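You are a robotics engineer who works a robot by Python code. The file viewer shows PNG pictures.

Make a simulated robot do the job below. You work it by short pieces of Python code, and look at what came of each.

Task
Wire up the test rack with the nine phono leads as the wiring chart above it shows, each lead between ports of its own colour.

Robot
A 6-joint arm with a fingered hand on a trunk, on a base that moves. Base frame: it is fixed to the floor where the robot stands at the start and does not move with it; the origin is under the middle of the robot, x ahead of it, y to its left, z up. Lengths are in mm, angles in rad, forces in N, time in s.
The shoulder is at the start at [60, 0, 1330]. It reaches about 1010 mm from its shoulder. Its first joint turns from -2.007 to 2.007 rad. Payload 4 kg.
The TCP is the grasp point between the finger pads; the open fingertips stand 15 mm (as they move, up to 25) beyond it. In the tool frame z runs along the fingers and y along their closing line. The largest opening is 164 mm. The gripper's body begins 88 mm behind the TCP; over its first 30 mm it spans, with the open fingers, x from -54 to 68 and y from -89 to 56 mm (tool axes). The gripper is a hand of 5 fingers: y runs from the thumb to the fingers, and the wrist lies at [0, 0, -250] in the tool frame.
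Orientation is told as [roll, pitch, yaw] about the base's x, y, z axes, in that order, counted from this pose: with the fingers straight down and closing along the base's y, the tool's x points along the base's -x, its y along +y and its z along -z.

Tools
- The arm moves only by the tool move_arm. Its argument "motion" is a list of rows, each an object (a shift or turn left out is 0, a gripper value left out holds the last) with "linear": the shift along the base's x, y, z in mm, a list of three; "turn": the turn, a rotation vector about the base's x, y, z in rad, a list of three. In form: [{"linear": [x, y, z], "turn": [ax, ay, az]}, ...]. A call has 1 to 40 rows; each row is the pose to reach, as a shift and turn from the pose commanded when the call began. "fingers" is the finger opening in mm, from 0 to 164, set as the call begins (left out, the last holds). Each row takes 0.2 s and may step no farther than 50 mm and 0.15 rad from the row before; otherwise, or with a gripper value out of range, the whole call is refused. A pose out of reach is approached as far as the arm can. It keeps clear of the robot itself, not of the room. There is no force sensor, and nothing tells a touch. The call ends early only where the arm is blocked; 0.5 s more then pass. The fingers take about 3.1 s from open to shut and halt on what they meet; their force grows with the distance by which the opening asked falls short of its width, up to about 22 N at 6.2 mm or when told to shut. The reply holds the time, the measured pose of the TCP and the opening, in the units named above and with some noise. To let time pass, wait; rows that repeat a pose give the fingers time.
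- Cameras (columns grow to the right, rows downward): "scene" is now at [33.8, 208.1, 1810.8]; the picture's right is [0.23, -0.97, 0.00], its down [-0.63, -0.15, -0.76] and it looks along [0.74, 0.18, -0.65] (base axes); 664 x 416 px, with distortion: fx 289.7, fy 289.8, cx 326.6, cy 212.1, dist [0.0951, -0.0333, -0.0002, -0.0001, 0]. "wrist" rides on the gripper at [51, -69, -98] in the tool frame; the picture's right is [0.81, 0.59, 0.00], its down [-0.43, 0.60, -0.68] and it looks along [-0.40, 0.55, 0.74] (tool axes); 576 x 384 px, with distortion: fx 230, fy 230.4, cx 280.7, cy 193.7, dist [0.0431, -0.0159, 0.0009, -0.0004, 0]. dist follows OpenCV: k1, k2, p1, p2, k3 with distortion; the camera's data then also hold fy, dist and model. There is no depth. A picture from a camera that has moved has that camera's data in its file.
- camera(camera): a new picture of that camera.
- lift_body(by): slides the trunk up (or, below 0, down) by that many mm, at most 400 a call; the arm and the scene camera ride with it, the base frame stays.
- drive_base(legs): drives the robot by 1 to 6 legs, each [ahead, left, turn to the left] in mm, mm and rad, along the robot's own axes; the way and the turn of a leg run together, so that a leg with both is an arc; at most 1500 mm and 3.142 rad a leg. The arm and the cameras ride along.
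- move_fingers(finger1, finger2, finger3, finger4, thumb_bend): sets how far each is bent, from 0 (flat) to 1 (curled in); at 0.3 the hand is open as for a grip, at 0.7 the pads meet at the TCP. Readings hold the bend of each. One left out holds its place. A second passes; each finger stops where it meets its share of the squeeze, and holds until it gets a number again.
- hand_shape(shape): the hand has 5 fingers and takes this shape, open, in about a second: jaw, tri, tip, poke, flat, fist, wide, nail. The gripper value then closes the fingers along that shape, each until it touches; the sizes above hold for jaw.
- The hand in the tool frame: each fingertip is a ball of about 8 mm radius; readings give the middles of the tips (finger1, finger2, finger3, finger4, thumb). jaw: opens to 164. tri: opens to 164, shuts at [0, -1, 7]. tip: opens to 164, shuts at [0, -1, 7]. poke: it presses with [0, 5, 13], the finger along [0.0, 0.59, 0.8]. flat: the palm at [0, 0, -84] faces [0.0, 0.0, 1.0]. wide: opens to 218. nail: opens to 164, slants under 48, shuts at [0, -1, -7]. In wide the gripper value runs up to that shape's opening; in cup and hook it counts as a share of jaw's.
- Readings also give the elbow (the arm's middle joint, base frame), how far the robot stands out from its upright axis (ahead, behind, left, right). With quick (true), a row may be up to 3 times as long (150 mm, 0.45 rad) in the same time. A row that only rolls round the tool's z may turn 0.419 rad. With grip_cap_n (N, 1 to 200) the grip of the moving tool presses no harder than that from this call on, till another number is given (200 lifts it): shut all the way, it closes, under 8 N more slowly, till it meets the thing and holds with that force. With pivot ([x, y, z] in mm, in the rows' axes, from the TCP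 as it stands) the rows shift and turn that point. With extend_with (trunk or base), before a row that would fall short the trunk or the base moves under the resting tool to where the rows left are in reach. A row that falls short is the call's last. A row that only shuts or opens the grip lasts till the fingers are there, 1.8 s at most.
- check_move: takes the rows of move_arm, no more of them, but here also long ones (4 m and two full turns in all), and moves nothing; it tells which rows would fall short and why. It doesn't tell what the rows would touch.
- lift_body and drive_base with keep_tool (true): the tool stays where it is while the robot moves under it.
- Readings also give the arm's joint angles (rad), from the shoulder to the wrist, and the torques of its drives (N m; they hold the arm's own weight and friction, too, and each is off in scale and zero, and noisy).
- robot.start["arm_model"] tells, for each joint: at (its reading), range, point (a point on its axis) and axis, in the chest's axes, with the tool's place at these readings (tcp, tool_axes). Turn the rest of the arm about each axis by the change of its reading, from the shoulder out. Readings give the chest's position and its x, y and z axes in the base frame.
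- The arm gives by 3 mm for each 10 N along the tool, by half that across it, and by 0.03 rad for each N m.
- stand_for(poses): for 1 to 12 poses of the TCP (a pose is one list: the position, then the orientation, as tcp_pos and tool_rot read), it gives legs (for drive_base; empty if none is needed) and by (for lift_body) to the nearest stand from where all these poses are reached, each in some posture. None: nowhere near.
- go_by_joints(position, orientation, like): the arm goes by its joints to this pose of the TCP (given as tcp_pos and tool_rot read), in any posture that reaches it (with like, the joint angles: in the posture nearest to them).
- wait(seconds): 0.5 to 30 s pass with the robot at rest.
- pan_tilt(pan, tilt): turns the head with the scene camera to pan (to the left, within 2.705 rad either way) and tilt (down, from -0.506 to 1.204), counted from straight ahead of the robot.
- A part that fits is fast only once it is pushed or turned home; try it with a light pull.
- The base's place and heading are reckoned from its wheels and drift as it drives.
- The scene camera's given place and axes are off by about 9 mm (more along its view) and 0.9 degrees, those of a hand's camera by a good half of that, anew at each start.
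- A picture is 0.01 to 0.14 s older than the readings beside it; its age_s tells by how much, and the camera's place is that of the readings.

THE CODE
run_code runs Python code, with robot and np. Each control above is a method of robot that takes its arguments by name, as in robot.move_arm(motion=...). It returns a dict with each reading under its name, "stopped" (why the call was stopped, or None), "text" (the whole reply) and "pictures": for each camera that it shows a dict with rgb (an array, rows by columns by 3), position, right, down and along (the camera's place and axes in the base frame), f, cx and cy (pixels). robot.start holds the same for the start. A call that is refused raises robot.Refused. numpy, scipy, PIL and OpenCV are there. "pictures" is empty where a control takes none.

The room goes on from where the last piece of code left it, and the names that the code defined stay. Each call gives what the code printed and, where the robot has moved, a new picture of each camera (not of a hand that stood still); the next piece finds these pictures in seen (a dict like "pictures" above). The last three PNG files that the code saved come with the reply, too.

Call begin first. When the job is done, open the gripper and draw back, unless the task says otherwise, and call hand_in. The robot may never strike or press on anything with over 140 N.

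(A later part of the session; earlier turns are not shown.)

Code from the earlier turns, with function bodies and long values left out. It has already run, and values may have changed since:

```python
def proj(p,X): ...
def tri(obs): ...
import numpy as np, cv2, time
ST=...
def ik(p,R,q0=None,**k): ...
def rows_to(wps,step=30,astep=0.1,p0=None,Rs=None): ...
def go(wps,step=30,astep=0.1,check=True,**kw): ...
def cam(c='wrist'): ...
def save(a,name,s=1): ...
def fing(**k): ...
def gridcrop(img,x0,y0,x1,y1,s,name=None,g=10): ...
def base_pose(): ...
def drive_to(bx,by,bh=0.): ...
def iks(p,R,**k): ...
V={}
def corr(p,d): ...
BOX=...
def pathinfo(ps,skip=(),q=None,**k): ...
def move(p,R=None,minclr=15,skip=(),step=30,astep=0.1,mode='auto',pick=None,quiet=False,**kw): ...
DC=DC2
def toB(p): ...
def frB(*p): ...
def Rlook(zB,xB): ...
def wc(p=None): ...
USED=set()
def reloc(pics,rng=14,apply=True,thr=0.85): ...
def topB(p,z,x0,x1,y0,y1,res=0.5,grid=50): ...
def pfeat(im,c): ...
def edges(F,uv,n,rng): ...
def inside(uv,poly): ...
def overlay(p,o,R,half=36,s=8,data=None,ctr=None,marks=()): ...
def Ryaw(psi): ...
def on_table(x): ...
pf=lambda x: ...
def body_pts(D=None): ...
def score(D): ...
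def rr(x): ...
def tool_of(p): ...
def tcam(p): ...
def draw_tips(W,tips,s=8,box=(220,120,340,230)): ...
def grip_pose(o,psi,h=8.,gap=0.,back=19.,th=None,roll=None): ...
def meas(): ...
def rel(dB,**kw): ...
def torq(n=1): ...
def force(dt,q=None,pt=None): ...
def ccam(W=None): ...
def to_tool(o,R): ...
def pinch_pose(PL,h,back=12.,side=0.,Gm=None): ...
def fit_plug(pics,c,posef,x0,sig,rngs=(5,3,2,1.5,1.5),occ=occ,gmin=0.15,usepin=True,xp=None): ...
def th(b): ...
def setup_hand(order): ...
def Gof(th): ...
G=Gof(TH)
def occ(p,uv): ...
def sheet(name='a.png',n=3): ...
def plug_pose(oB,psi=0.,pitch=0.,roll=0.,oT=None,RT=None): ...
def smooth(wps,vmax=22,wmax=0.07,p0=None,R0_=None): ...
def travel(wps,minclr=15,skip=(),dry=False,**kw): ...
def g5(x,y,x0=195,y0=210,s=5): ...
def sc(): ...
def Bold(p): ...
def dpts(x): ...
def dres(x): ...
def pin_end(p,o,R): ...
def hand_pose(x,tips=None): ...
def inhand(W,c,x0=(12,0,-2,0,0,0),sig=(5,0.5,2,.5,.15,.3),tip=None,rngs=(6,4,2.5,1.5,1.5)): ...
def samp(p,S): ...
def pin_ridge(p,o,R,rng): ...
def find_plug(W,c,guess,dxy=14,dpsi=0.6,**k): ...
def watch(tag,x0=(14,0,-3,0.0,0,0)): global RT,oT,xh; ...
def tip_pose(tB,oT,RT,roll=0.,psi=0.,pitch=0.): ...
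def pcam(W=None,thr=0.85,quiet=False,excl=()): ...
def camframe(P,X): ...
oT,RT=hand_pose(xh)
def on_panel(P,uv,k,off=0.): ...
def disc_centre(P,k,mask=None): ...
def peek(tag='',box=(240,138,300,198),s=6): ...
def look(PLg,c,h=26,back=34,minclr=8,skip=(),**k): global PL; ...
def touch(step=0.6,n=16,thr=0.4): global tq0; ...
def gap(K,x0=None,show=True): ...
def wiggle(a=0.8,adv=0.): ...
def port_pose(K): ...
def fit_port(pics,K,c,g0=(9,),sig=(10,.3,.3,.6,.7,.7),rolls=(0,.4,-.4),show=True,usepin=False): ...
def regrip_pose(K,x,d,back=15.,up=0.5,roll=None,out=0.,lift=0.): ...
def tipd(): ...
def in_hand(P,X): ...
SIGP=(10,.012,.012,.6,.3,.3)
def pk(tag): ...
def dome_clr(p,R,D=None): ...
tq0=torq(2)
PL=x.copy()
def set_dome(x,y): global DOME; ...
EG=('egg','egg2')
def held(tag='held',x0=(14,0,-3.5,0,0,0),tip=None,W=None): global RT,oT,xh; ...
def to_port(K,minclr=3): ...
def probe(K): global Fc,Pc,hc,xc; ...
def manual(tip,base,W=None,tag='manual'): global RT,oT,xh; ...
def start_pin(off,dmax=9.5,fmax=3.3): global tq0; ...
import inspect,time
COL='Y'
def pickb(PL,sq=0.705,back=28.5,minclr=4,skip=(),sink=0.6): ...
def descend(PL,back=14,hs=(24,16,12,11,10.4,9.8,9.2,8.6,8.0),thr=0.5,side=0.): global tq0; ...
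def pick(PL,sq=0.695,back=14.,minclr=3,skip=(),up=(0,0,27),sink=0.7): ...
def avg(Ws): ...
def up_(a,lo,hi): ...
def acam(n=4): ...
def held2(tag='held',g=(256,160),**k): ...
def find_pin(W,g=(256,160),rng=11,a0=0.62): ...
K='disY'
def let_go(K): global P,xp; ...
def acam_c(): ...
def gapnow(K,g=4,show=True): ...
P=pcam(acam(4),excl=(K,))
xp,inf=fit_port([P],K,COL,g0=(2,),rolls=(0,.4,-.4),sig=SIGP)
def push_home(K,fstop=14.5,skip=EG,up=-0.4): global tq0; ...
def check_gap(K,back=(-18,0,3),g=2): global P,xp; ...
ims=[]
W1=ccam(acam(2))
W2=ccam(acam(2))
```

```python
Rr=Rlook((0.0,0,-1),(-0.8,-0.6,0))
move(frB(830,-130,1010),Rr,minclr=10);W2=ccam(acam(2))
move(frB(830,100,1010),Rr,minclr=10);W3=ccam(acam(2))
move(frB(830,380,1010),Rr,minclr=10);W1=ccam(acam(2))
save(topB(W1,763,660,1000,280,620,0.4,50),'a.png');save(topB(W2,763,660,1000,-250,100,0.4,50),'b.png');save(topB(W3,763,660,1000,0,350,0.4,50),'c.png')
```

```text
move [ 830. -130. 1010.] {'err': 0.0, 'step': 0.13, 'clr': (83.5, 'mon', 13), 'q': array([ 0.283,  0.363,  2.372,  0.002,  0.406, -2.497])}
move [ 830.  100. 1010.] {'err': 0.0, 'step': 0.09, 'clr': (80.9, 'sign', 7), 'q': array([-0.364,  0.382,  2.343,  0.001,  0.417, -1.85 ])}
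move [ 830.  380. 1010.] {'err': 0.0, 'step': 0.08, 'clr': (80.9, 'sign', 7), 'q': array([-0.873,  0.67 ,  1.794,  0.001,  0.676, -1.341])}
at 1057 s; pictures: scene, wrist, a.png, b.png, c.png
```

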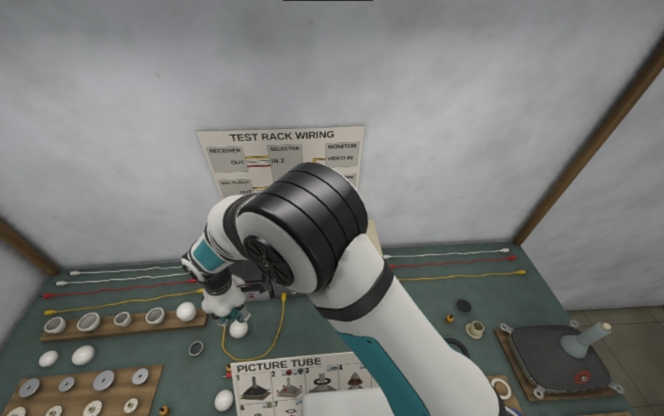

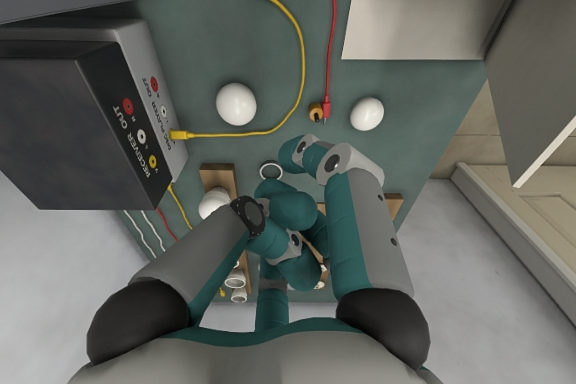

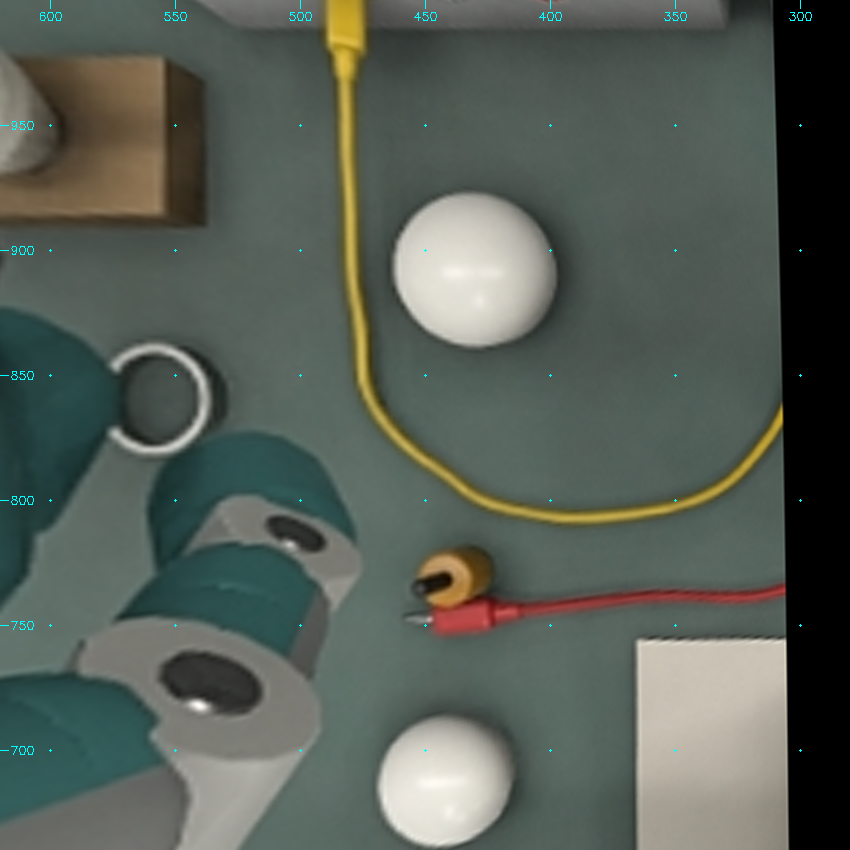

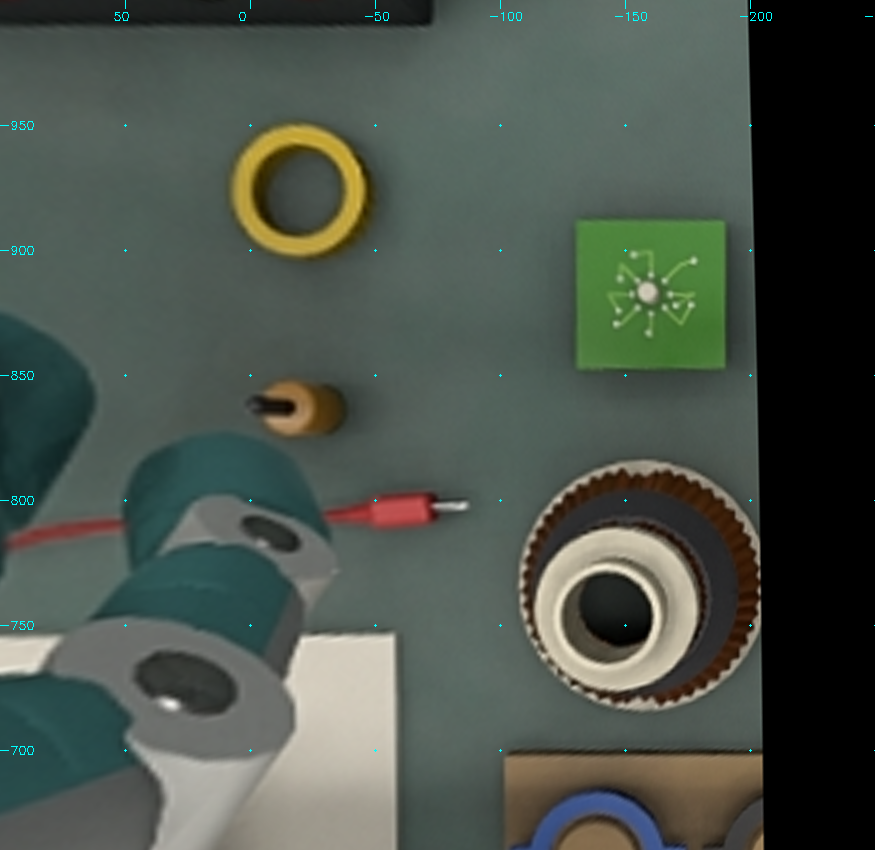

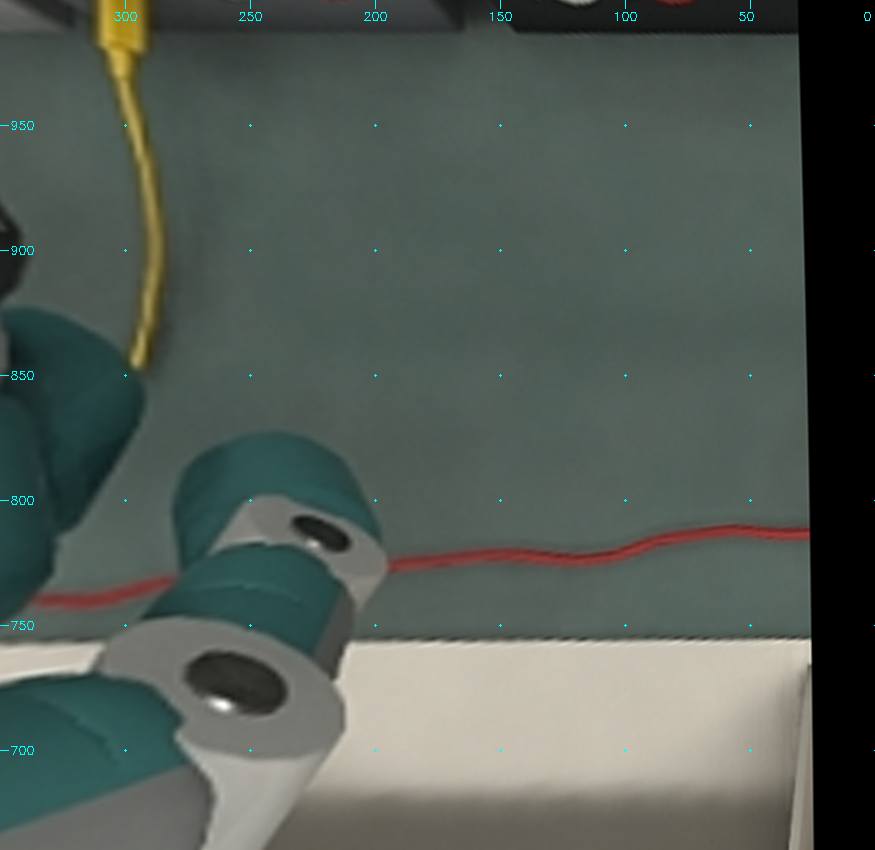

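```python
print(list(V.keys()))
good=[]
for k,p in V.items():
    try:
        q=corr(p,DC);uv=proj(q,frB(790,428,770))[0];dist=np.linalg.norm(q['position']-frB(790,428,770));fr=(frB(790,428,770)-q['position'])@np.array(q['along'])
        if fr>0 and 5<uv[0]<570 and 5<uv[1]<380: good.append((k,uv.round(),round(dist),toB(q['position']).round()))
    except Exception as e: pass
for g in good:print(g)
```

```text
['a', 'b', 'c', 'd', 'e', 'f', 'g0', 'g', 'h', 'i', 'j', 'k', 'l', 'm', 'n', 'o', 'p', 'q', 't', 'r', 's', 'u', 'v', 'w']
('c', array([461., 198.]), 733, array([ 853., -164., 1197.]))
('f', array([166.,  96.]), 471, array([ 952.,  432., 1212.]))
('g0', array([ 43., 124.]), 411, array([ 869.,  371., 1169.]))
('i', array([234., 221.]), 288, array([779., 204., 951.]))
('j', array([467., 250.]), 403, array([ 844.,  105., 1005.]))
('o', array([ 77., 216.]), 278, array([ 927.,  450., 1011.]))
('w', array([295., 156.]), 648, array([ 983., -163.,  950.]))
at 1057 s; pictures: none, as the robot has not moved
```

```python
L=[topB(corr(V[k],DC),762,720,940,360,520,0.5,20) for k in ('f','g0','o')]+[topB(W1,762,720,940,360,520,0.5,20)]
save(np.hstack(L),'a.png')
```

```text
at 1057 s; pictures: a.png
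```

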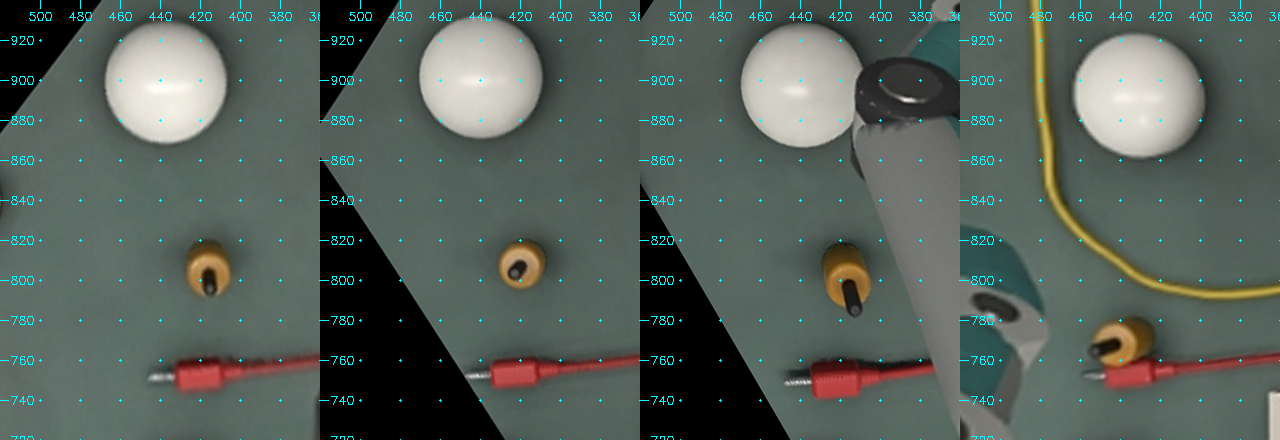

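```python
BOX['knob']=((758,420,700),(784,446,806));BOX['cups']=((906,533,700),(980,1080,787))
Rv=Rlook((0.3,0,-1),(-0.6,0.8,0))
move(frB(880,0,1120),Rv,minclr=10)
drive_to(455,540,0)
move(frB(900,400,1080),Rv,minclr=10)
print(reloc([wc(cam())]))
print(base_pose())
move(frB(1080,680,1020),Rlook((0.0,0,-1),(-0.6,0.8,0)),minclr=10)
W1=ccam(acam(2));save(topB(W1,765,980,1200,480,1150,0.6,50),'a.png')
```

```text
move [ 880.    0. 1120.] {'err': 0.0, 'step': 0.07, 'clr': (86.2, 'sign', 7), 'q': array([-0.091,  0.004,  2.466, -0.065,  0.382, -0.474])}
base [454.101 544.718   0.008] None
move [ 900.  400. 1080.] {'err': 0.0, 'step': 0.14, 'clr': (102.8, 'lamp', 'arm'), 'q': array([ 0.437,  0.175,  2.402,  0.391,  0.322, -1.41 ])}
reloc [['outR', 'outW', 'outY', 'in2R', 'in2W', 'in2Y', 'in1W', 'recR', 'recW', 'recY', 'auxW', 'tapW']] shift [-0.6 -5.8 -2.9  2.6] rms 0.22
[-0.629 -5.779 -2.916  2.566]
(np.float64(455.67081697397543), np.float64(551.9593407306144), np.float64(0.005823474418404584))
move [1080.  680. 1020.] {'err': 0.0, 'step': 0.18, 'clr': (54.0, 'wall', 0), 'q': array([-0.218,  0.76 ,  1.609,  0.   ,  0.773, -0.422])}
at 1070 s; pictures: scene, wrist, a.png
```

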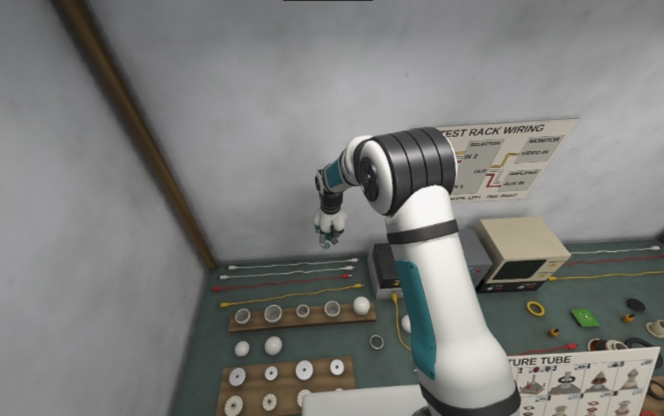

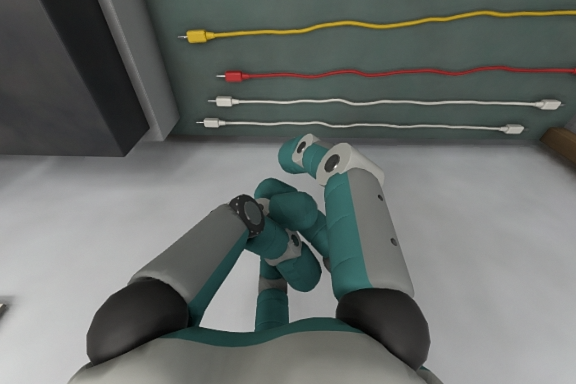

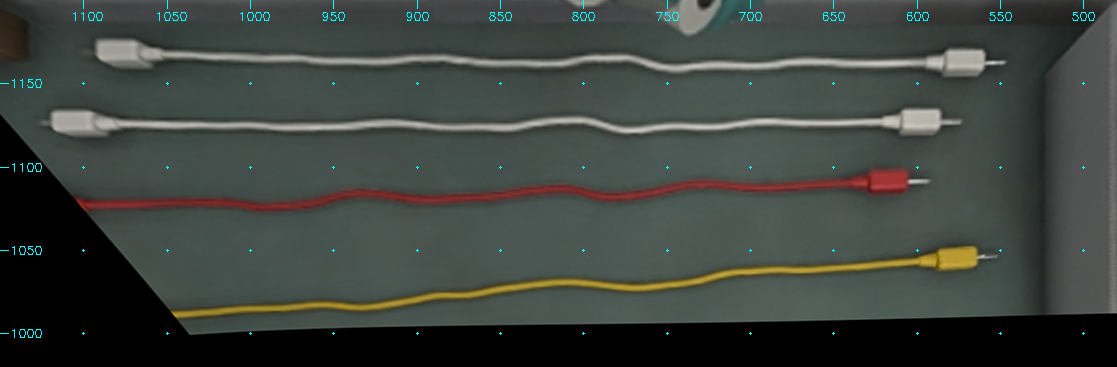

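```python
for psi in (-1.57,-1.42,-1.3):
    for h_,b in ((26,48),(10,14)):
        p,R=pinch_pose([1127,587,psi],h_,b);print(psi,h_,[(np.round(s,2) if not isinstance(s,tuple) else s) for s in iks(p,R)][:3])
        inf=pathinfo(rows_to([(p,R)]),('table',));print('   ',inf)
print(ST.r['chest position'],ST.r['trunk travel left (down, up)'])
print([(j['range']) for j in robot.start['arm_model']['joints']] if 'joints' in robot.start['arm_model'] else robot.start['arm_model'])
```

```text
-1.57 26 [array([-0.36,  1.58,  0.82, -0.69,  1.13, -0.15]), array([-0.36,  1.58,  0.81,  2.45, -1.13,  2.99])]
    {'err': 0.1, 'step': 0.18, 'clr': (7.1, 'wall', 0), 'q': array([-0.365,  1.577,  0.815, -0.688,  1.13 , -0.151])}
-1.57 10 [array([-0.32,  1.59,  0.84, -0.72,  1.08, -0.15]), array([-0.32,  1.59,  0.84,  2.42, -1.08,  2.99])]
    {'err': 0.0, 'step': 0.15, 'clr': (7.1, 'wall', 0), 'q': array([-0.316,  1.589,  0.843, -0.725,  1.078, -0.15 ])}
-1.42 26 [array([-0.38,  1.49,  1.01, -0.8 ,  0.99, -0.14]), array([-0.38,  1.49,  1.01,  2.34, -0.99,  3.  ])]
    {'err': 0.0, 'step': 0.12, 'clr': (24.3, 'wall', 0), 'q': array([-0.379,  1.488,  1.013, -0.798,  0.99 , -0.14 ])}
-1.42 10 [array([-0.33,  1.52,  1.01, -0.84,  0.95, -0.15]), array([-0.33,  1.52,  1.01,  2.3 , -0.95,  2.99])]
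    {'err': 0.0, 'step': 0.11, 'clr': (19.2, 'wall', 0), 'q': array([-0.325,  1.517,  1.006, -0.837,  0.953, -0.147])}
-1.3 26 [array([-0.39,  1.43,  1.15, -0.9 ,  0.89, -0.12])]
    {'err': 0.0, 'step': 0.11, 'clr': (36.5, 'wall', 8), 'q': array([-0.386,  1.432,  1.146, -0.903,  0.892, -0.121])}
-1.3 10 [array([-0.33,  1.47,  1.12, -0.94,  0.86, -0.13])]
    {'err': 0.0, 'step': 0.11, 'clr': (27.4, 'wall', 8), 'q': array([-0.329,  1.47 ,  1.118, -0.942,  0.862, -0.134])}
[202.4, 683.8, 1299.7] [-829.0, 161.0]
{'at': [0.42656, 0.25988, 0.0, 2.07066, -0.00017, 0.81105, -1.99735], 'range': [[-1.95477, 1.95477], [-0.31416, 2.70526], [0.0, 0.0], [0.03491, 2.56563], [-2.86234, 2.86234], [-1.41372, 1.41372], [-3.00197, 3.00197]], 'point': [[58.7, -0.3, -99.6], [58.6, -0.3, 0.4], [83.3, -11.6, 102.7], [175.0, -53.5, 331.4], [284.9, -103.4, 270.7], [466.6, -185.8, 81.5], [466.7, -185.8, 11.5]], 'axis': [[0.001, 0.0002, -1.0], [0.4137, 0.9104, 0.0006], [0.0, 0.0, 0.0], [0.4137, 0.9104, 0.0006], [0.6608, -0.2998, -0.6881], [0.4137, 0.9104, 0.0006], [0.0011, 0.0001, -1.0]], 'slides': [False, False, False, False, False, False, False], 'tcp': [466.8, -185.7, -168.5], 'tool_axes': [[-1.0, 0.0, -0.0011], [0.0, 1.0, 0.0001], [0.0011, 0.0001, -1.0]]}
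at 1070 s; pictures: none, as the robot has not moved
```

```python
ims=[];COL='W'
move(*pinch_pose([1127,587,-1.42],80,48),minclr=10,quiet=True)
def look(PLg,c,h=26,back=48,minclr=8,skip=(),hpsi=None,**k):
    global PL
    move(*pinch_pose([PLg[0],PLg[1],PLg[2] if hpsi is None else hpsi],h,back),skip=('table',)+skip,minclr=minclr,quiet=True,step=20)
    W=ccam(acam(2));x,inf,data=find_plug(W,c,PLg,usepin=False,**k);print('plug',x.round(2),inf);PL=x.copy()
    ims.append(overlay(W,*on_table(x),half=30,s=6,data=data));return x,inf
look([1127,587,-1.57],'W',hpsi=-1.42);sheet(n=1)
LIFT_L=[plug_pose([1120,640,900],-1.3,-0.1),plug_pose([1105,760,1100],-1.0,-0.35),plug_pose([1090,780,1300],-0.7,-0.75),plug_pose([1060,700,1390],-0.6,-0.9)]
CARRY_L=[plug_pose([980,450,1400],-0.7,-0.8),plug_pose([900,200,1390],-0.9,-0.5),plug_pose([885,10,1350],-1.0,-0.25)]
LAY=[plug_pose([885,10,1265],-1.0,-0.25),plug_pose([890,70,1225],-0.9,-0.2),plug_pose([905,210,1090],-0.5,-0.1),plug_pose([950,320,900],-0.4,0),plug_pose([955,330,800],-0.3,0)]
travel(LIFT_L,dry=True,skip=('table',));travel(LIFT_L+CARRY_L,dry=True,skip=('table',));travel(LIFT_L+CARRY_L+LAY,dry=True,skip=('table',))
```

```text
plug [1127.8   585.72   -1.57] {'n': 76, 'inl': 72, 'med': 0.06, 'pin': 0, 'po': np.float64(0.0), 's': 0.67}
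37 rows {'err': 164.7, 'step': 0.09, 'clr': (24.5, 'wall', 0), 'q': array([-0.177,  0.503,  0.968,  0.173,  1.414, -1.702])}
69 rows {'err': 162.5, 'step': 0.09, 'clr': (24.5, 'wall', 0), 'q': array([ 0.971,  0.308,  1.444, -0.014,  0.977, -2.475])}
100 rows {'err': 764.5, 'step': 3.03, 'clr': (24.5, 'wall', 0), 'q': array([ 0.556,  1.141,  2.109, -0.225, -0.77 , -2.55 ])}
at 1074 s; pictures: scene, wrist, a.png
```

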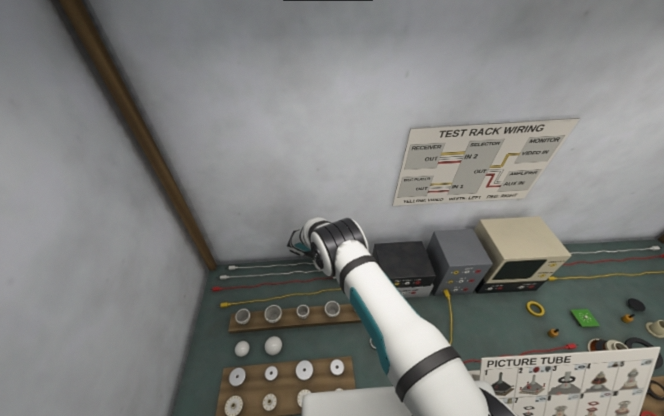

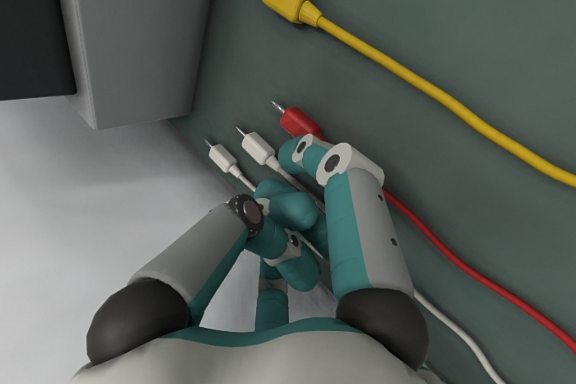

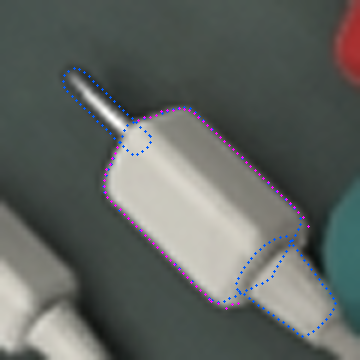

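```python
r=ik(*plug_pose([1120,640,900],-1.3,-0.1));print(r)
QL=np.array([[-1.95477,1.95477],[-0.31416,2.70526],[0.03491,2.56563],[-2.86234,2.86234],[-1.41372,1.41372],[-3.00197,3.00197]])
def plan_path(pts,q0,psi0,pit0=0.,end=None,psis=np.arange(-1.8,0.81,0.2),pits=np.arange(-1.1,0.41,0.15),wp=0.3):
    layer=[(0.,psi0,pit0,np.array(q0),[])]
    for n,pt in enumerate(pts):
        new=[]
        cands=[(a,b) for a in psis for b in pits] if len(pt)==3 else [(pt[3],pt[4])]
        for a,b in cands:
            near=[l for l in layer if abs(l[1]-a)<0.65 and abs(l[2]-b)<0.5]
            if not near:continue
            l0=min(near,key=lambda l:l[0]+(l[1]-a)**2+(l[2]-b)**2);p,R=plug_pose(pt[:3],a,b);q,e=ik(p,R,l0[3])[:2]
            mg=np.minimum(q-QL[:,0],QL[:,1]-q)
            if np.max(e)>0.5 or mg.min()<0.08 or q[2]<0.3:continue
            c0=wp*b*b+0.3*np.exp(-abs(q[4])/.2)+0.2*np.exp(-mg.min()/.1)
            l=min(near,key=lambda l:l[0]+((l[3]-q)**2).sum()+(l[1]-a)**2+(l[2]-b)**2)
            if np.abs(l[3]-q).max()>1.3:continue
            new.append((l[0]+((l[3]-q)**2).sum()+(l[1]-a)**2+(l[2]-b)**2+c0,a,b,q,l[4]+[(list(pt[:3]),round(a,2),round(b,2),q.round(2))]))
        if not new: print('stuck at',pt);break
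        layer=sorted(new,key=lambda l:l[0])[:60]
    b=min(layer,key=lambda l:l[0])[4]
    for w in b:print(w)
    return [(w[0],w[1],w[2]) for w in b]
t0=time.time()
pp=plan_path([[1120,640,900],[1105,740,1100],[1090,750,1270],[1060,680,1390],[980,450,1400],[900,220,1390],[885,20,1350],[885,20,1265],[890,80,1220],[905,210,1090],[950,320,900],[955,330,800,-0.3,0]],[-0.33,1.52,1.01,-0.84,0.95,-0.15],-1.42);print(time.time()-t0)
```

```text
(array([-0.375,  1.117,  1.371, -0.759,  0.879, -0.271]), 0.02431212068269012)
stuck at [955, 330, 800, -0.3, 0]
([1120, 640, 900], np.float64(-1.4), np.float64(-0.05), array([-0.39,  1.17,  1.28, -0.74,  0.99, -0.21]))
([1105, 740, 1100], np.float64(-1.2), np.float64(-0.05), array([-0.55,  0.79,  1.41, -0.66,  1.16, -0.42]))
([1090, 750, 1270], np.float64(-1.0), np.float64(-0.05), array([-0.58,  0.49,  1.45, -0.64,  1.28, -0.71]))
([1060, 680, 1390], np.float64(-0.8), np.float64(-0.05), array([-0.49,  0.16,  1.61, -0.62,  1.26, -1.06]))
([980, 450, 1400], np.float64(-1.2), np.float64(-0.05), array([-0.1 , -0.09,  1.86, -0.62,  1.25, -1.05]))
([900, 220, 1390], np.float64(-1.6), np.float64(-0.05), array([ 0.43, -0.04,  1.83, -0.61,  1.16, -1.15]))
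([885, 20, 1350], np.float64(-1.8), np.float64(0.1), array([ 0.71,  0.31,  1.57, -0.8 ,  1.02, -1.07]))
([885, 20, 1265], np.float64(-1.8), np.float64(0.1), array([ 0.71,  0.39,  1.68, -0.9 ,  0.9 , -0.89]))
([890, 80, 1220], np.float64(-1.8), np.float64(0.1), array([ 0.61,  0.36,  1.84, -0.98,  0.88, -0.69]))
([905, 210, 1090], np.float64(-1.8), np.float64(-0.05), array([ 0.43,  0.45,  2.03, -0.94,  0.77, -0.4 ]))
([950, 320, 900], np.float64(-1.8), np.float64(-0.2), array([ 0.25,  0.87,  1.9 , -0.95,  0.58, -0.09]))
42.3409264087677
at 1074 s; pictures: none, as the robot has not moved
```

```python
ims=[]
LIFT_L=[plug_pose([1120,640,900],-1.4,-0.05),plug_pose([1105,760,1100],-1.2,-0.1),plug_pose([1090,770,1270],-1.0,-0.15),plug_pose([1060,700,1385],-0.9,-0.2),plug_pose([900,590,1385],-1.0,-0.25)]
travel(LIFT_L,dry=True,skip=('table',))
def pick(PL,sq=0.695,back=14.,minclr=3,skip=(),up=(0,0,27),sink=0.7,hpsi=None):
    PLh=np.array(PL,float)
    if hpsi is not None:
        c=PLh[:2]-back*np.array([np.cos(PL[2]),np.sin(PL[2])]);PLh=np.r_[c+back*np.array([np.cos(hpsi),np.sin(hpsi)]),hpsi]
    move(*pinch_pose(PLh,26,back),skip=('table',)+skip,minclr=minclr,quiet=True)
    hh=descend(PLh,back,hs=(24,16,13,12,11,10.4,9.8,9.2,8.6,8.0,7.4,6.8,6.2));peek('down')
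    if hh>12.5: raise RuntimeError('touched early')
    fing(finger1=0.668,finger3=0.668);go([pinch_pose(PLh,hh-sink,back)])
    fing(finger1=sq,finger3=sq);peek('shut')
    rel([up[0]*.1,up[1]*.1,3]);rel(up,step=6);torq();peek('up');print('tipd',round(tipd(),1))
pick(PL,hpsi=-1.44,back=13)
held2();sheet(n=4)
```

```text
45 rows {'err': 0.0, 'step': 0.07, 'clr': (24.3, 'wall', 0), 'q': array([-0.37 , -0.265,  1.994, -0.415,  1.346, -1.059])}
touch at 16 [ 1.4 -1.8  1.1]
down F [ 1.4 -1.8  1.1] [ 18.3  -6.3   6.4 -11.1  15.5   6.7]
Traceback (most recent call last):
  File "code140", line 14, in <module>
    pick(PL,hpsi=-1.44,back=13)
    ~~~~^^^^^^^^^^^^^^^^^^^^^^^
  File "code140", line 10, in pick
    if hh>12.5: raise RuntimeError('touched early')
                ^^^^^^^^^^^^^^^^^^^^^^^^^^^^^^^^^^^
RuntimeError: touched early
at 1078 s; pictures: scene, wrist
```

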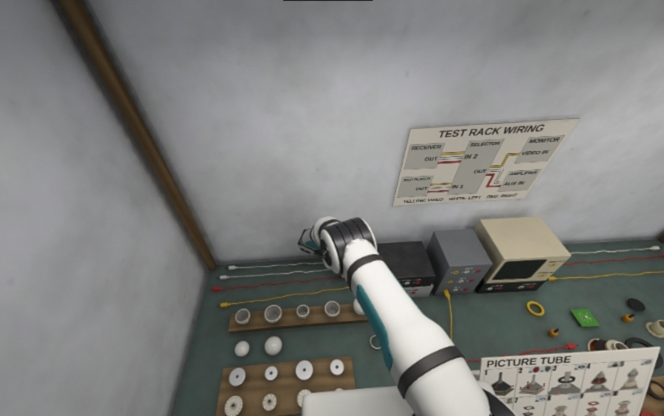

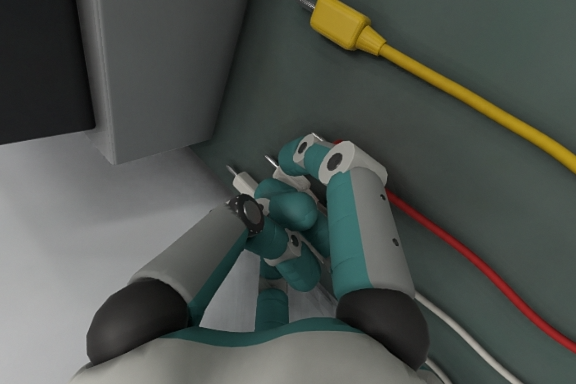

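```python
ims=[];PLW=PL.copy()
def slide(PL,dxy,back=11,hpsi=None,minclr=3,skip=(),thr=0.8,dpsi=0.):
    PLh=np.array(PL,float)
    if hpsi is not None:
        c=PLh[:2]-back*np.array([np.cos(PL[2]),np.sin(PL[2])]);PLh=np.r_[c+back*np.array([np.cos(hpsi),np.sin(hpsi)]),hpsi]
    move(*pinch_pose(PLh,32,back),skip=('table',)+skip,minclr=minclr,quiet=True)
    fing(finger1=0.688,finger3=0.688);fing(finger1=0.688,finger3=0.688)
    hh=descend(PLh,back,hs=(30,22,20,19,18,17,16,15,14,13),thr=thr);peek('press')
    go([pinch_pose(PLh+[dxy[0],dxy[1],dpsi],hh-0.3,back)],step=3);torq();peek('slid')
    rel([0,0,14],step=6);fing(finger1=0.648,finger3=0.648)
rel([0,0,16],step=8)
look([1091,606,-1.55],'R',h=30)
slide(PL,(-19,0))
look(PL+[-17,0,0],'R',h=30)
look(PLW,'W',hpsi=-1.44);sheet(n=5)
```

```text
plug [1092.26  606.91   -1.52] {'n': 74, 'inl': 73, 'med': 0.12, 'pin': 0, 'po': np.float64(0.0), 's': 0.54}
touch at 20 [-0.8  0.3  1.9]
press F [-0.8  0.3  1.9] [10.3 -3.2  6.  -7.3  9.5  7.1]
slid F [0.7 0.1 0.8] [11.9 -4.   5.6 -6.4  9.3  5.3]
plug [1073.78  607.65   -1.55] {'n': 76, 'inl': 76, 'med': 0.22, 'pin': 0, 'po': np.float64(0.0), 's': 0.51}
plug [1125.97  587.5    -1.56] {'n': 78, 'inl': 76, 'med': 0.19, 'pin': 0, 'po': np.float64(0.0), 's': 0.56}
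at 1093 s; pictures: scene, wrist, a.png
```

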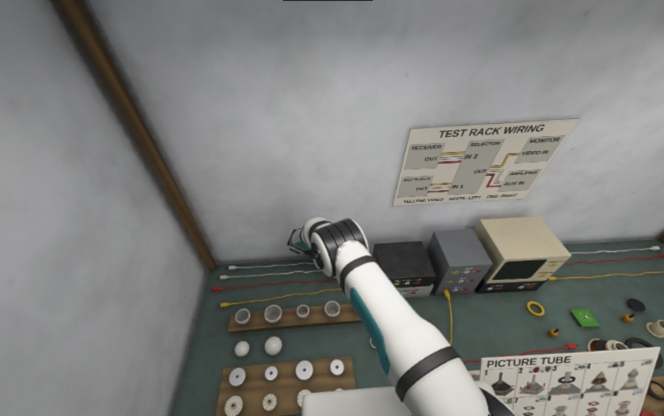

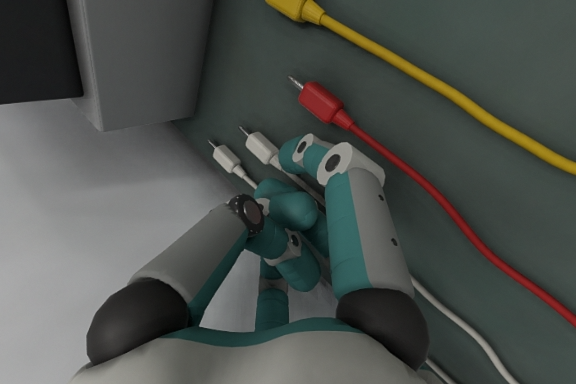

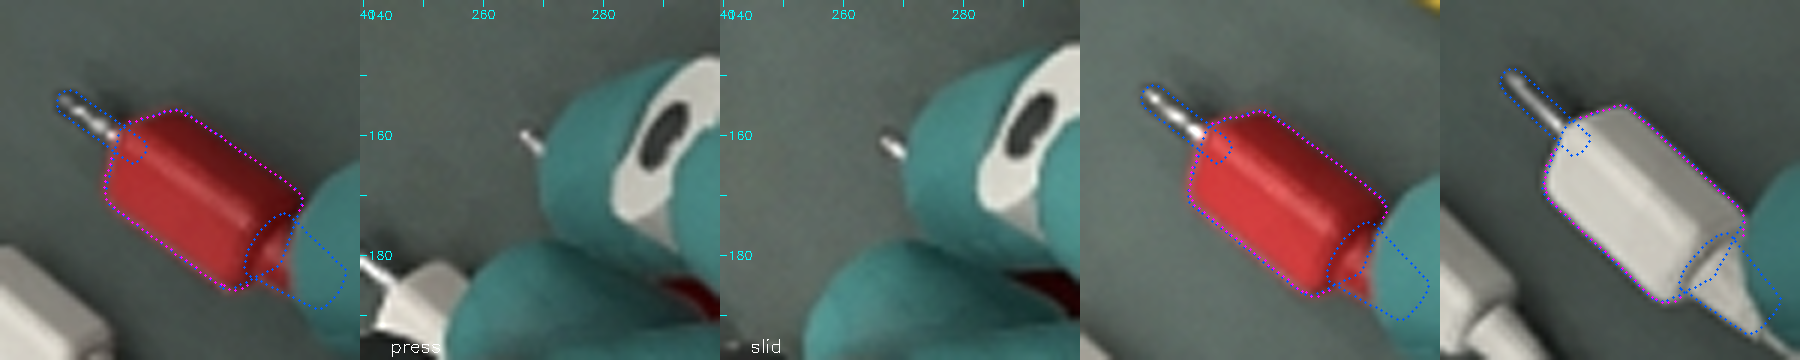

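```python
ims=[]
def pick(PL,sq=0.695,back=14.,minclr=3,skip=(),up=(0,0,27),sink=0.7,hpsi=None,hmax=13.5):
    PLh=np.array(PL,float)
    if hpsi is not None:
        c=PLh[:2]-back*np.array([np.cos(PL[2]),np.sin(PL[2])]);PLh=np.r_[c+back*np.array([np.cos(hpsi),np.sin(hpsi)]),hpsi]
    move(*pinch_pose(PLh,26,back),skip=('table',)+skip,minclr=minclr,quiet=True)
    hh=descend(PLh,back,hs=(24,17,14,13,12.2,11.6,11,10.4,9.8,9.2,8.6,8.0,7.4,6.8,6.2));peek('down')
    if hh>hmax: raise RuntimeError('touched early')
    fing(finger1=0.668,finger3=0.668);go([pinch_pose(PLh,hh-sink,back)])
    fing(finger1=sq,finger3=sq);peek('shut')
    rel([up[0]*.1,up[1]*.1,3]);rel(up,step=6);torq();peek('up');print('tipd',round(tipd(),1))
pick(PL,hpsi=-1.46,back=13)
held2();sheet(n=4)
```

```text
touch at 13 [0.  0.1 0.8]
down F [0.  0.1 0.8] [ 20.1  -5.8   6.5 -11.5  16.2   5.9]
shut F [-0.2  0.7  0.7] [10.7 -5.4  7.3 -7.4  8.5  8. ]
up F [-0.   0.1  0. ] [11.2 -3.7  8.3 -9.4 10.6  7.7]
tipd 25.1
pin [245.2 155.9] {'s': 0.116, 'amp': 0.132, 'rms': 1.87, 'ang': 0.76}
held [17.71  0.45 -1.22  0.03 -0.06  0.07] [17.09  0.01 -3.2   0.11 -0.07 -0.  ] {'n': 7, 'inl': 5, 'med': 0.21, 'pin': 0, 'po': np.float64(0.0)} tip px [246.3 157.2]
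at 1104 s; pictures: scene, wrist, a.png
```

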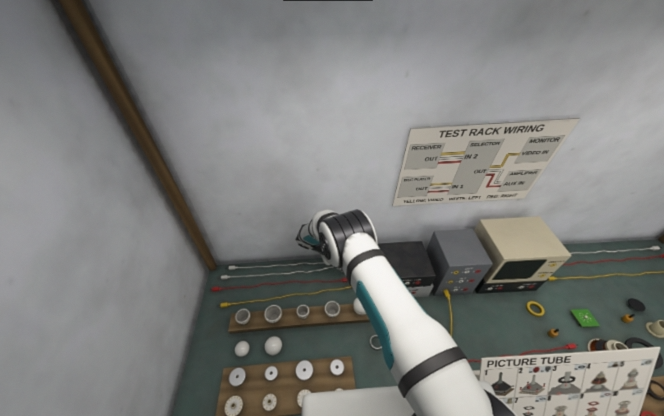

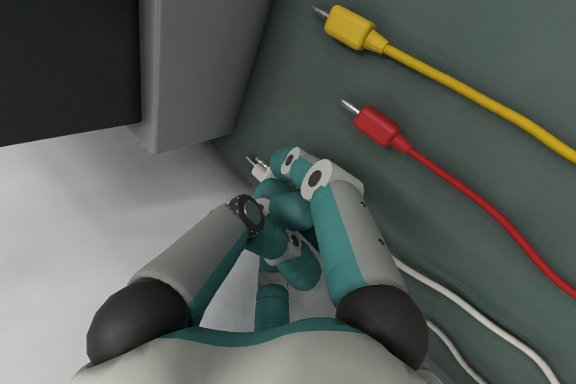

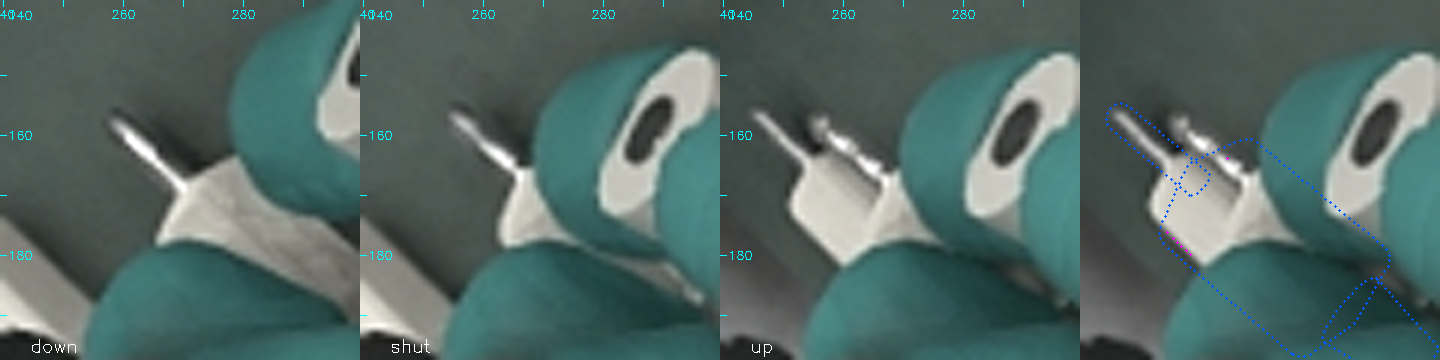

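```python
ims=[]
travel(LIFT_L[:2],skip=('table',));peek('1100');print(tipd())
assert tipd()>21
travel(LIFT_L[2:4]);peek('1385');print(tipd());sheet(n=2)
save(cam('scene')['rgb'][100:416,150:550],'s.png',3)
```

```text
21 rows {'err': 0.0, 'step': 0.05, 'clr': (15.9, 'wall', 0), 'q': array([-0.561,  0.804,  1.364, -0.605,  1.169, -0.45 ])}
1100 F [-1.3 -0.4  0.2] [11.2 -3.7  8.3 -9.4 10.6  7.7]
25.084058682757068
20 rows {'err': 0.0, 'step': 0.04, 'clr': (53.8, 'wall', 8), 'q': array([-0.469,  0.243,  1.456, -0.463,  1.366, -1.062])}
1385 F [-3.9  0.4  3.1] [11.2 -3.7  8.3 -6.7 10.8  8.3]
23.036058690670156
at 1116 s; pictures: scene, wrist, a.png, s.png
```

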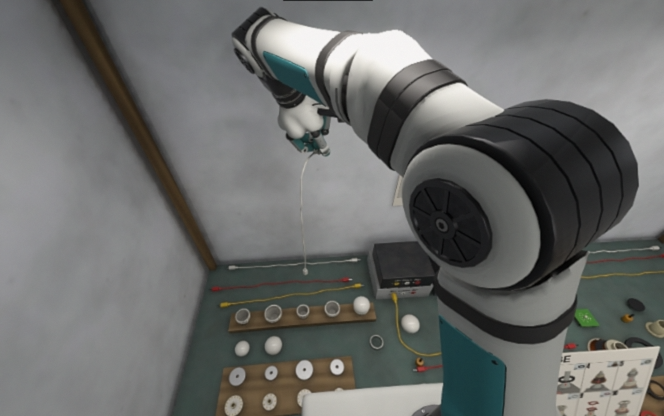

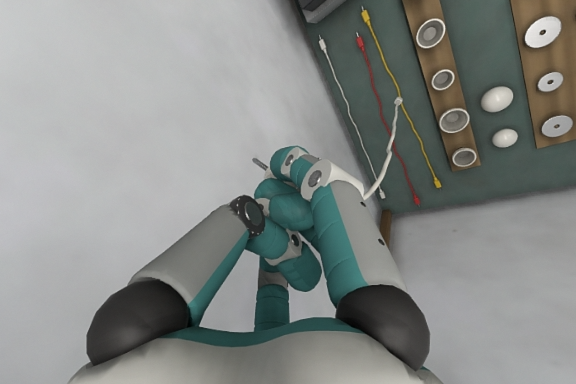

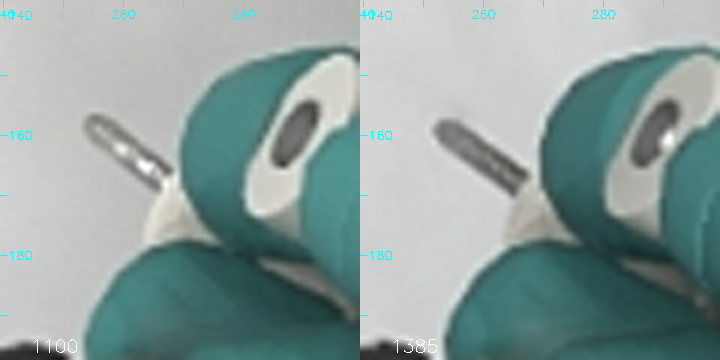

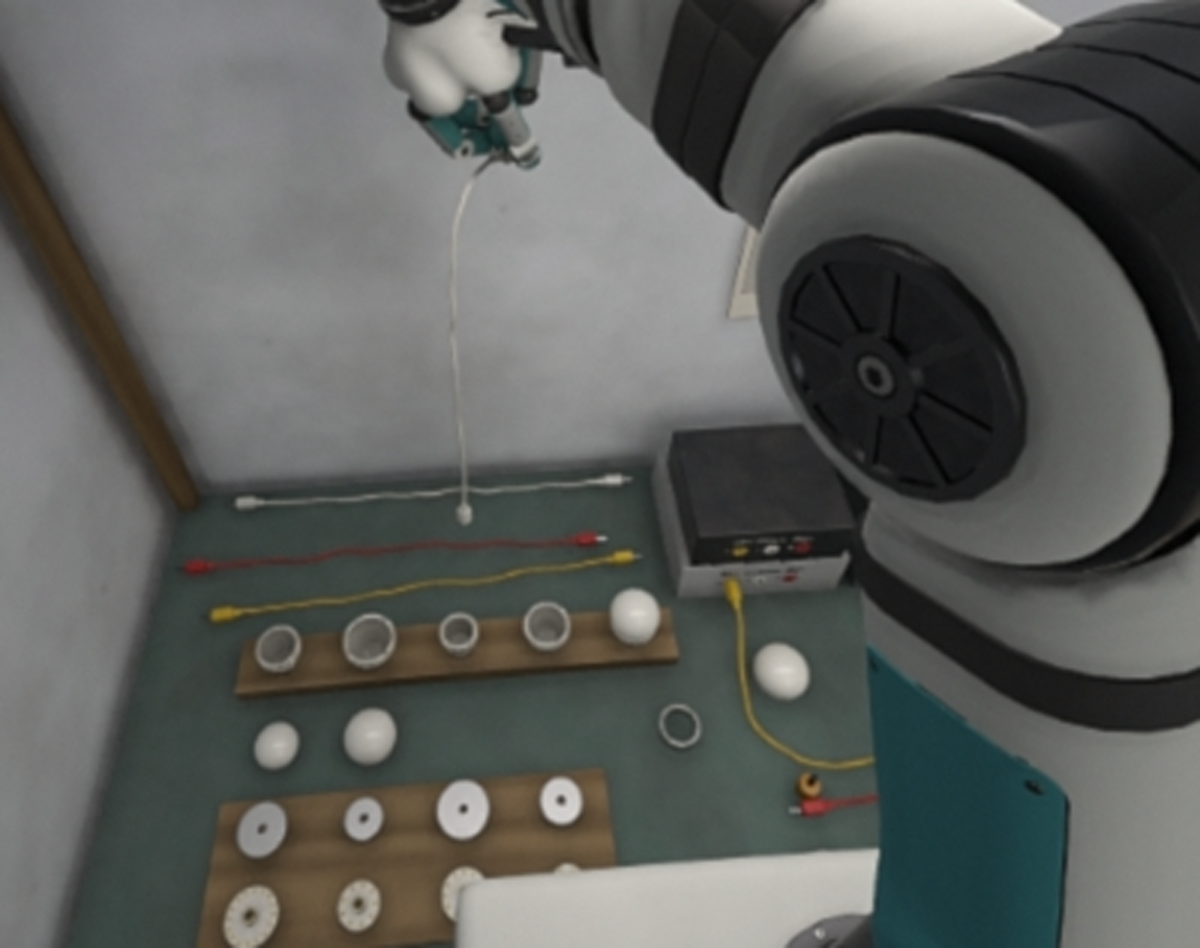

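```python
ims=[]
travel(LIFT_L[4:],vmax=14);peek('front');print(tipd())
assert tipd()>21
drive_to(450,-20,0);torq(2);peek('driven');print(tipd(),toB(ST.cmdp),ST.q)
Pw=cam();print(reloc([wc(Pw)],apply=False))
sheet(n=2)
```

```text
19 rows {'err': 0.0, 'step': 0.04, 'clr': (85.0, 'lamp', 'arm'), 'q': array([-0.373, -0.264,  1.997, -0.415,  1.344, -1.055])}
front F [-4.8  1.6  6.9] [11.2 -3.7  8.3 -6.7 10.8  8.3]
23.036058690670156
base [450.658   7.534   0.005] None
driven F [-4.7  1.6  7.3] [11.2 -3.7  8.3 -6.7 10.8  8.3]
23.036058690670156 [ 887.682   57.009 1397.34 ] [-0.37  -0.26   1.99  -0.414  1.349 -1.063]
<string>:28: RuntimeWarning: Mean of empty slice.
numpy/_core/_methods.py:144: RuntimeWarning: invalid value encountered in scalar divide
  ret = ret.dtype.type(ret / rcount)
reloc [] shift [0. 0. 0. 0.] rms nan
[0. 0. 0. 0.]
at 1128 s; pictures: scene, wrist, a.png
```

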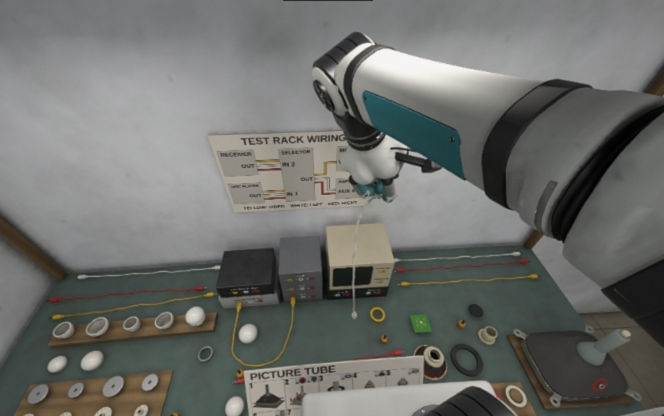

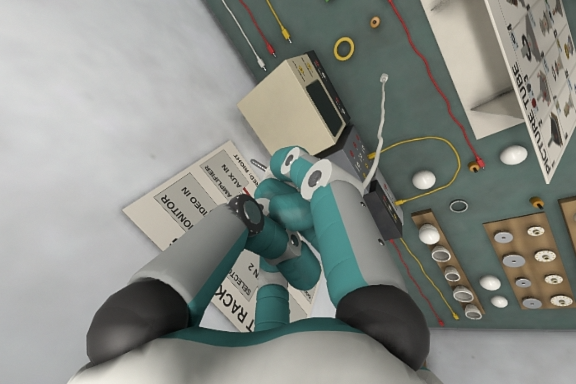

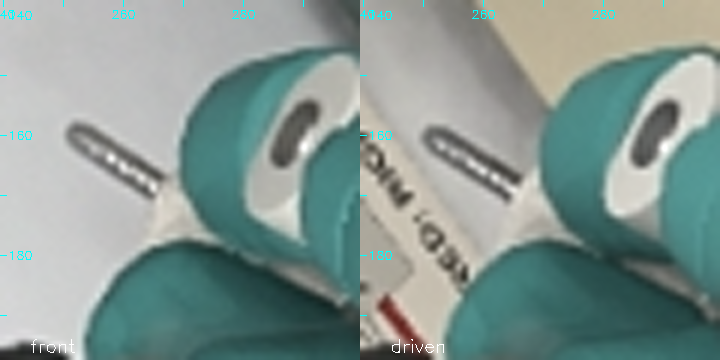

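```python
Wc=ccam();S=sc();X,e=tri([(Wc,384,77),(S,354,316)]);print(toB(X),e)
LAY=[plug_pose([900,0,1330],-1.0,-0.25),plug_pose([900,0,1262],-1.0,-0.25),plug_pose([905,60,1222],-0.9,-0.2),plug_pose([915,200,1090],-0.5,-0.1),plug_pose([945,320,900],-0.3,0)]
travel(LAY,dry=True)
```

```text
[851.23   85.961 925.822] [1.7, 1.7]
34 rows {'err': 0.0, 'step': 0.08, 'clr': (43.4, 'left', 14), 'q': array([-0.901,  0.92 ,  1.937, -1.55 ,  0.613,  0.155])}
at 1131 s; pictures: none, as the robot has not moved
```

```python
ims=[]
travel(LAY,vmax=16);peek('laid');print(tipd())
print(reloc([wc(cam())],apply=False))
S=sc();save(topB(S,763,720,1000,-100,560,0.6,50),'b.png');sheet(n=1)
```

```text
45 rows {'err': 0.0, 'step': 0.06, 'clr': (43.4, 'left', 14), 'q': array([-0.901,  0.92 ,  1.937, -1.55 ,  0.613,  0.155])}
laid F [-1.9  2.7  5.3] [11.2 -3.7  8.3 -6.7 10.8  8.3]
23.036058690670156
reloc [['outY', 'in2W', 'in2Y', 'in1W', 'recY']] shift [-1.  10.   3.  -1.8] rms 0.30
[-1.044 10.039  2.99  -1.816]
at 1145 s; pictures: scene, wrist, b.png, a.png
```

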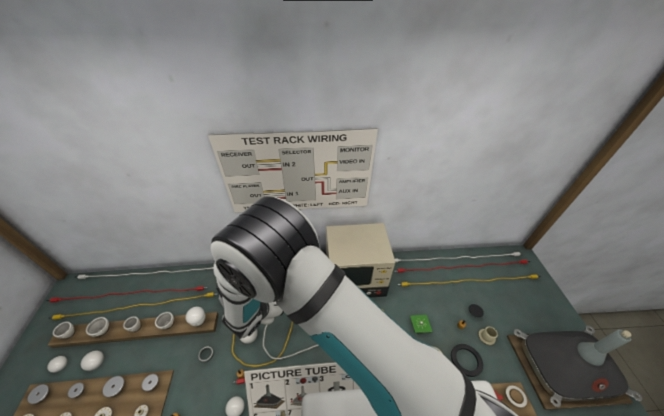

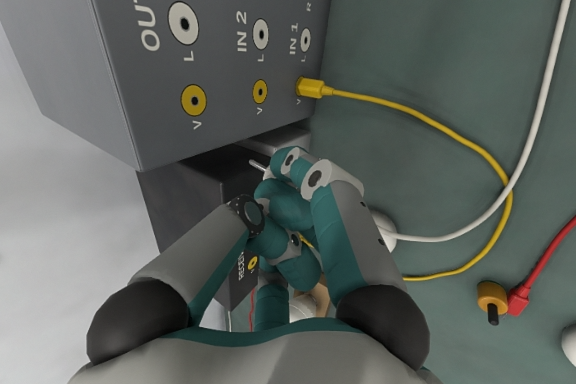

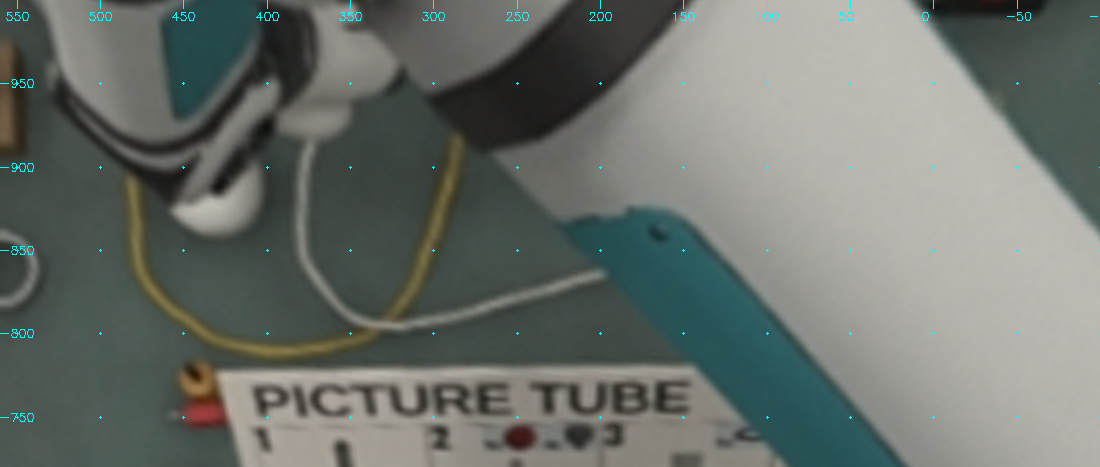

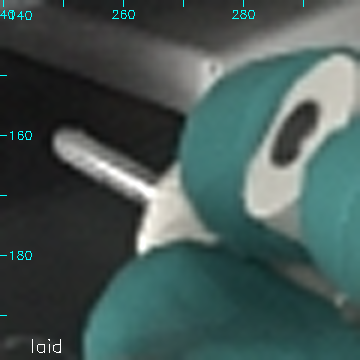

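```python
ims=[]
print(reloc([wc(acam(3))]))
travel([plug_pose([930,335,800],-0.1,0)],minclr=5,vmax=12)
held2(g=(251,160));sheet(n=1)
print('pitch/yaw',G.T@RT[:,0])
```

```text
reloc [['outY', 'in2W', 'in2Y', 'in1W', 'recY']] shift [-1.  10.   3.  -1.9] rms 0.30
[-1.025 10.043  2.958 -1.909]
14 rows {'err': 0.1, 'step': 0.04, 'clr': (0.5, 'sign', 3), 'q': array([-0.93 ,  1.165,  1.837, -1.933,  0.602,  0.419])}
Traceback (most recent call last):
  File "code147", line 3, in <module>
    travel([plug_pose([930,335,800],-0.1,0)],minclr=5,vmax=12)
    ~~~~~~^^^^^^^^^^^^^^^^^^^^^^^^^^^^^^^^^^^^^^^^^^^^^^^^^^^^
  File "code61", line 18, in travel
    if inf['clr'][0]<minclr or inf['err']>1 or inf['step']>0.4: raise RuntimeError('refused')
                                                                ^^^^^^^^^^^^^^^^^^^^^^^^^^^^^
RuntimeError: refused
at 1145 s; pictures: none, as the robot has not moved
```

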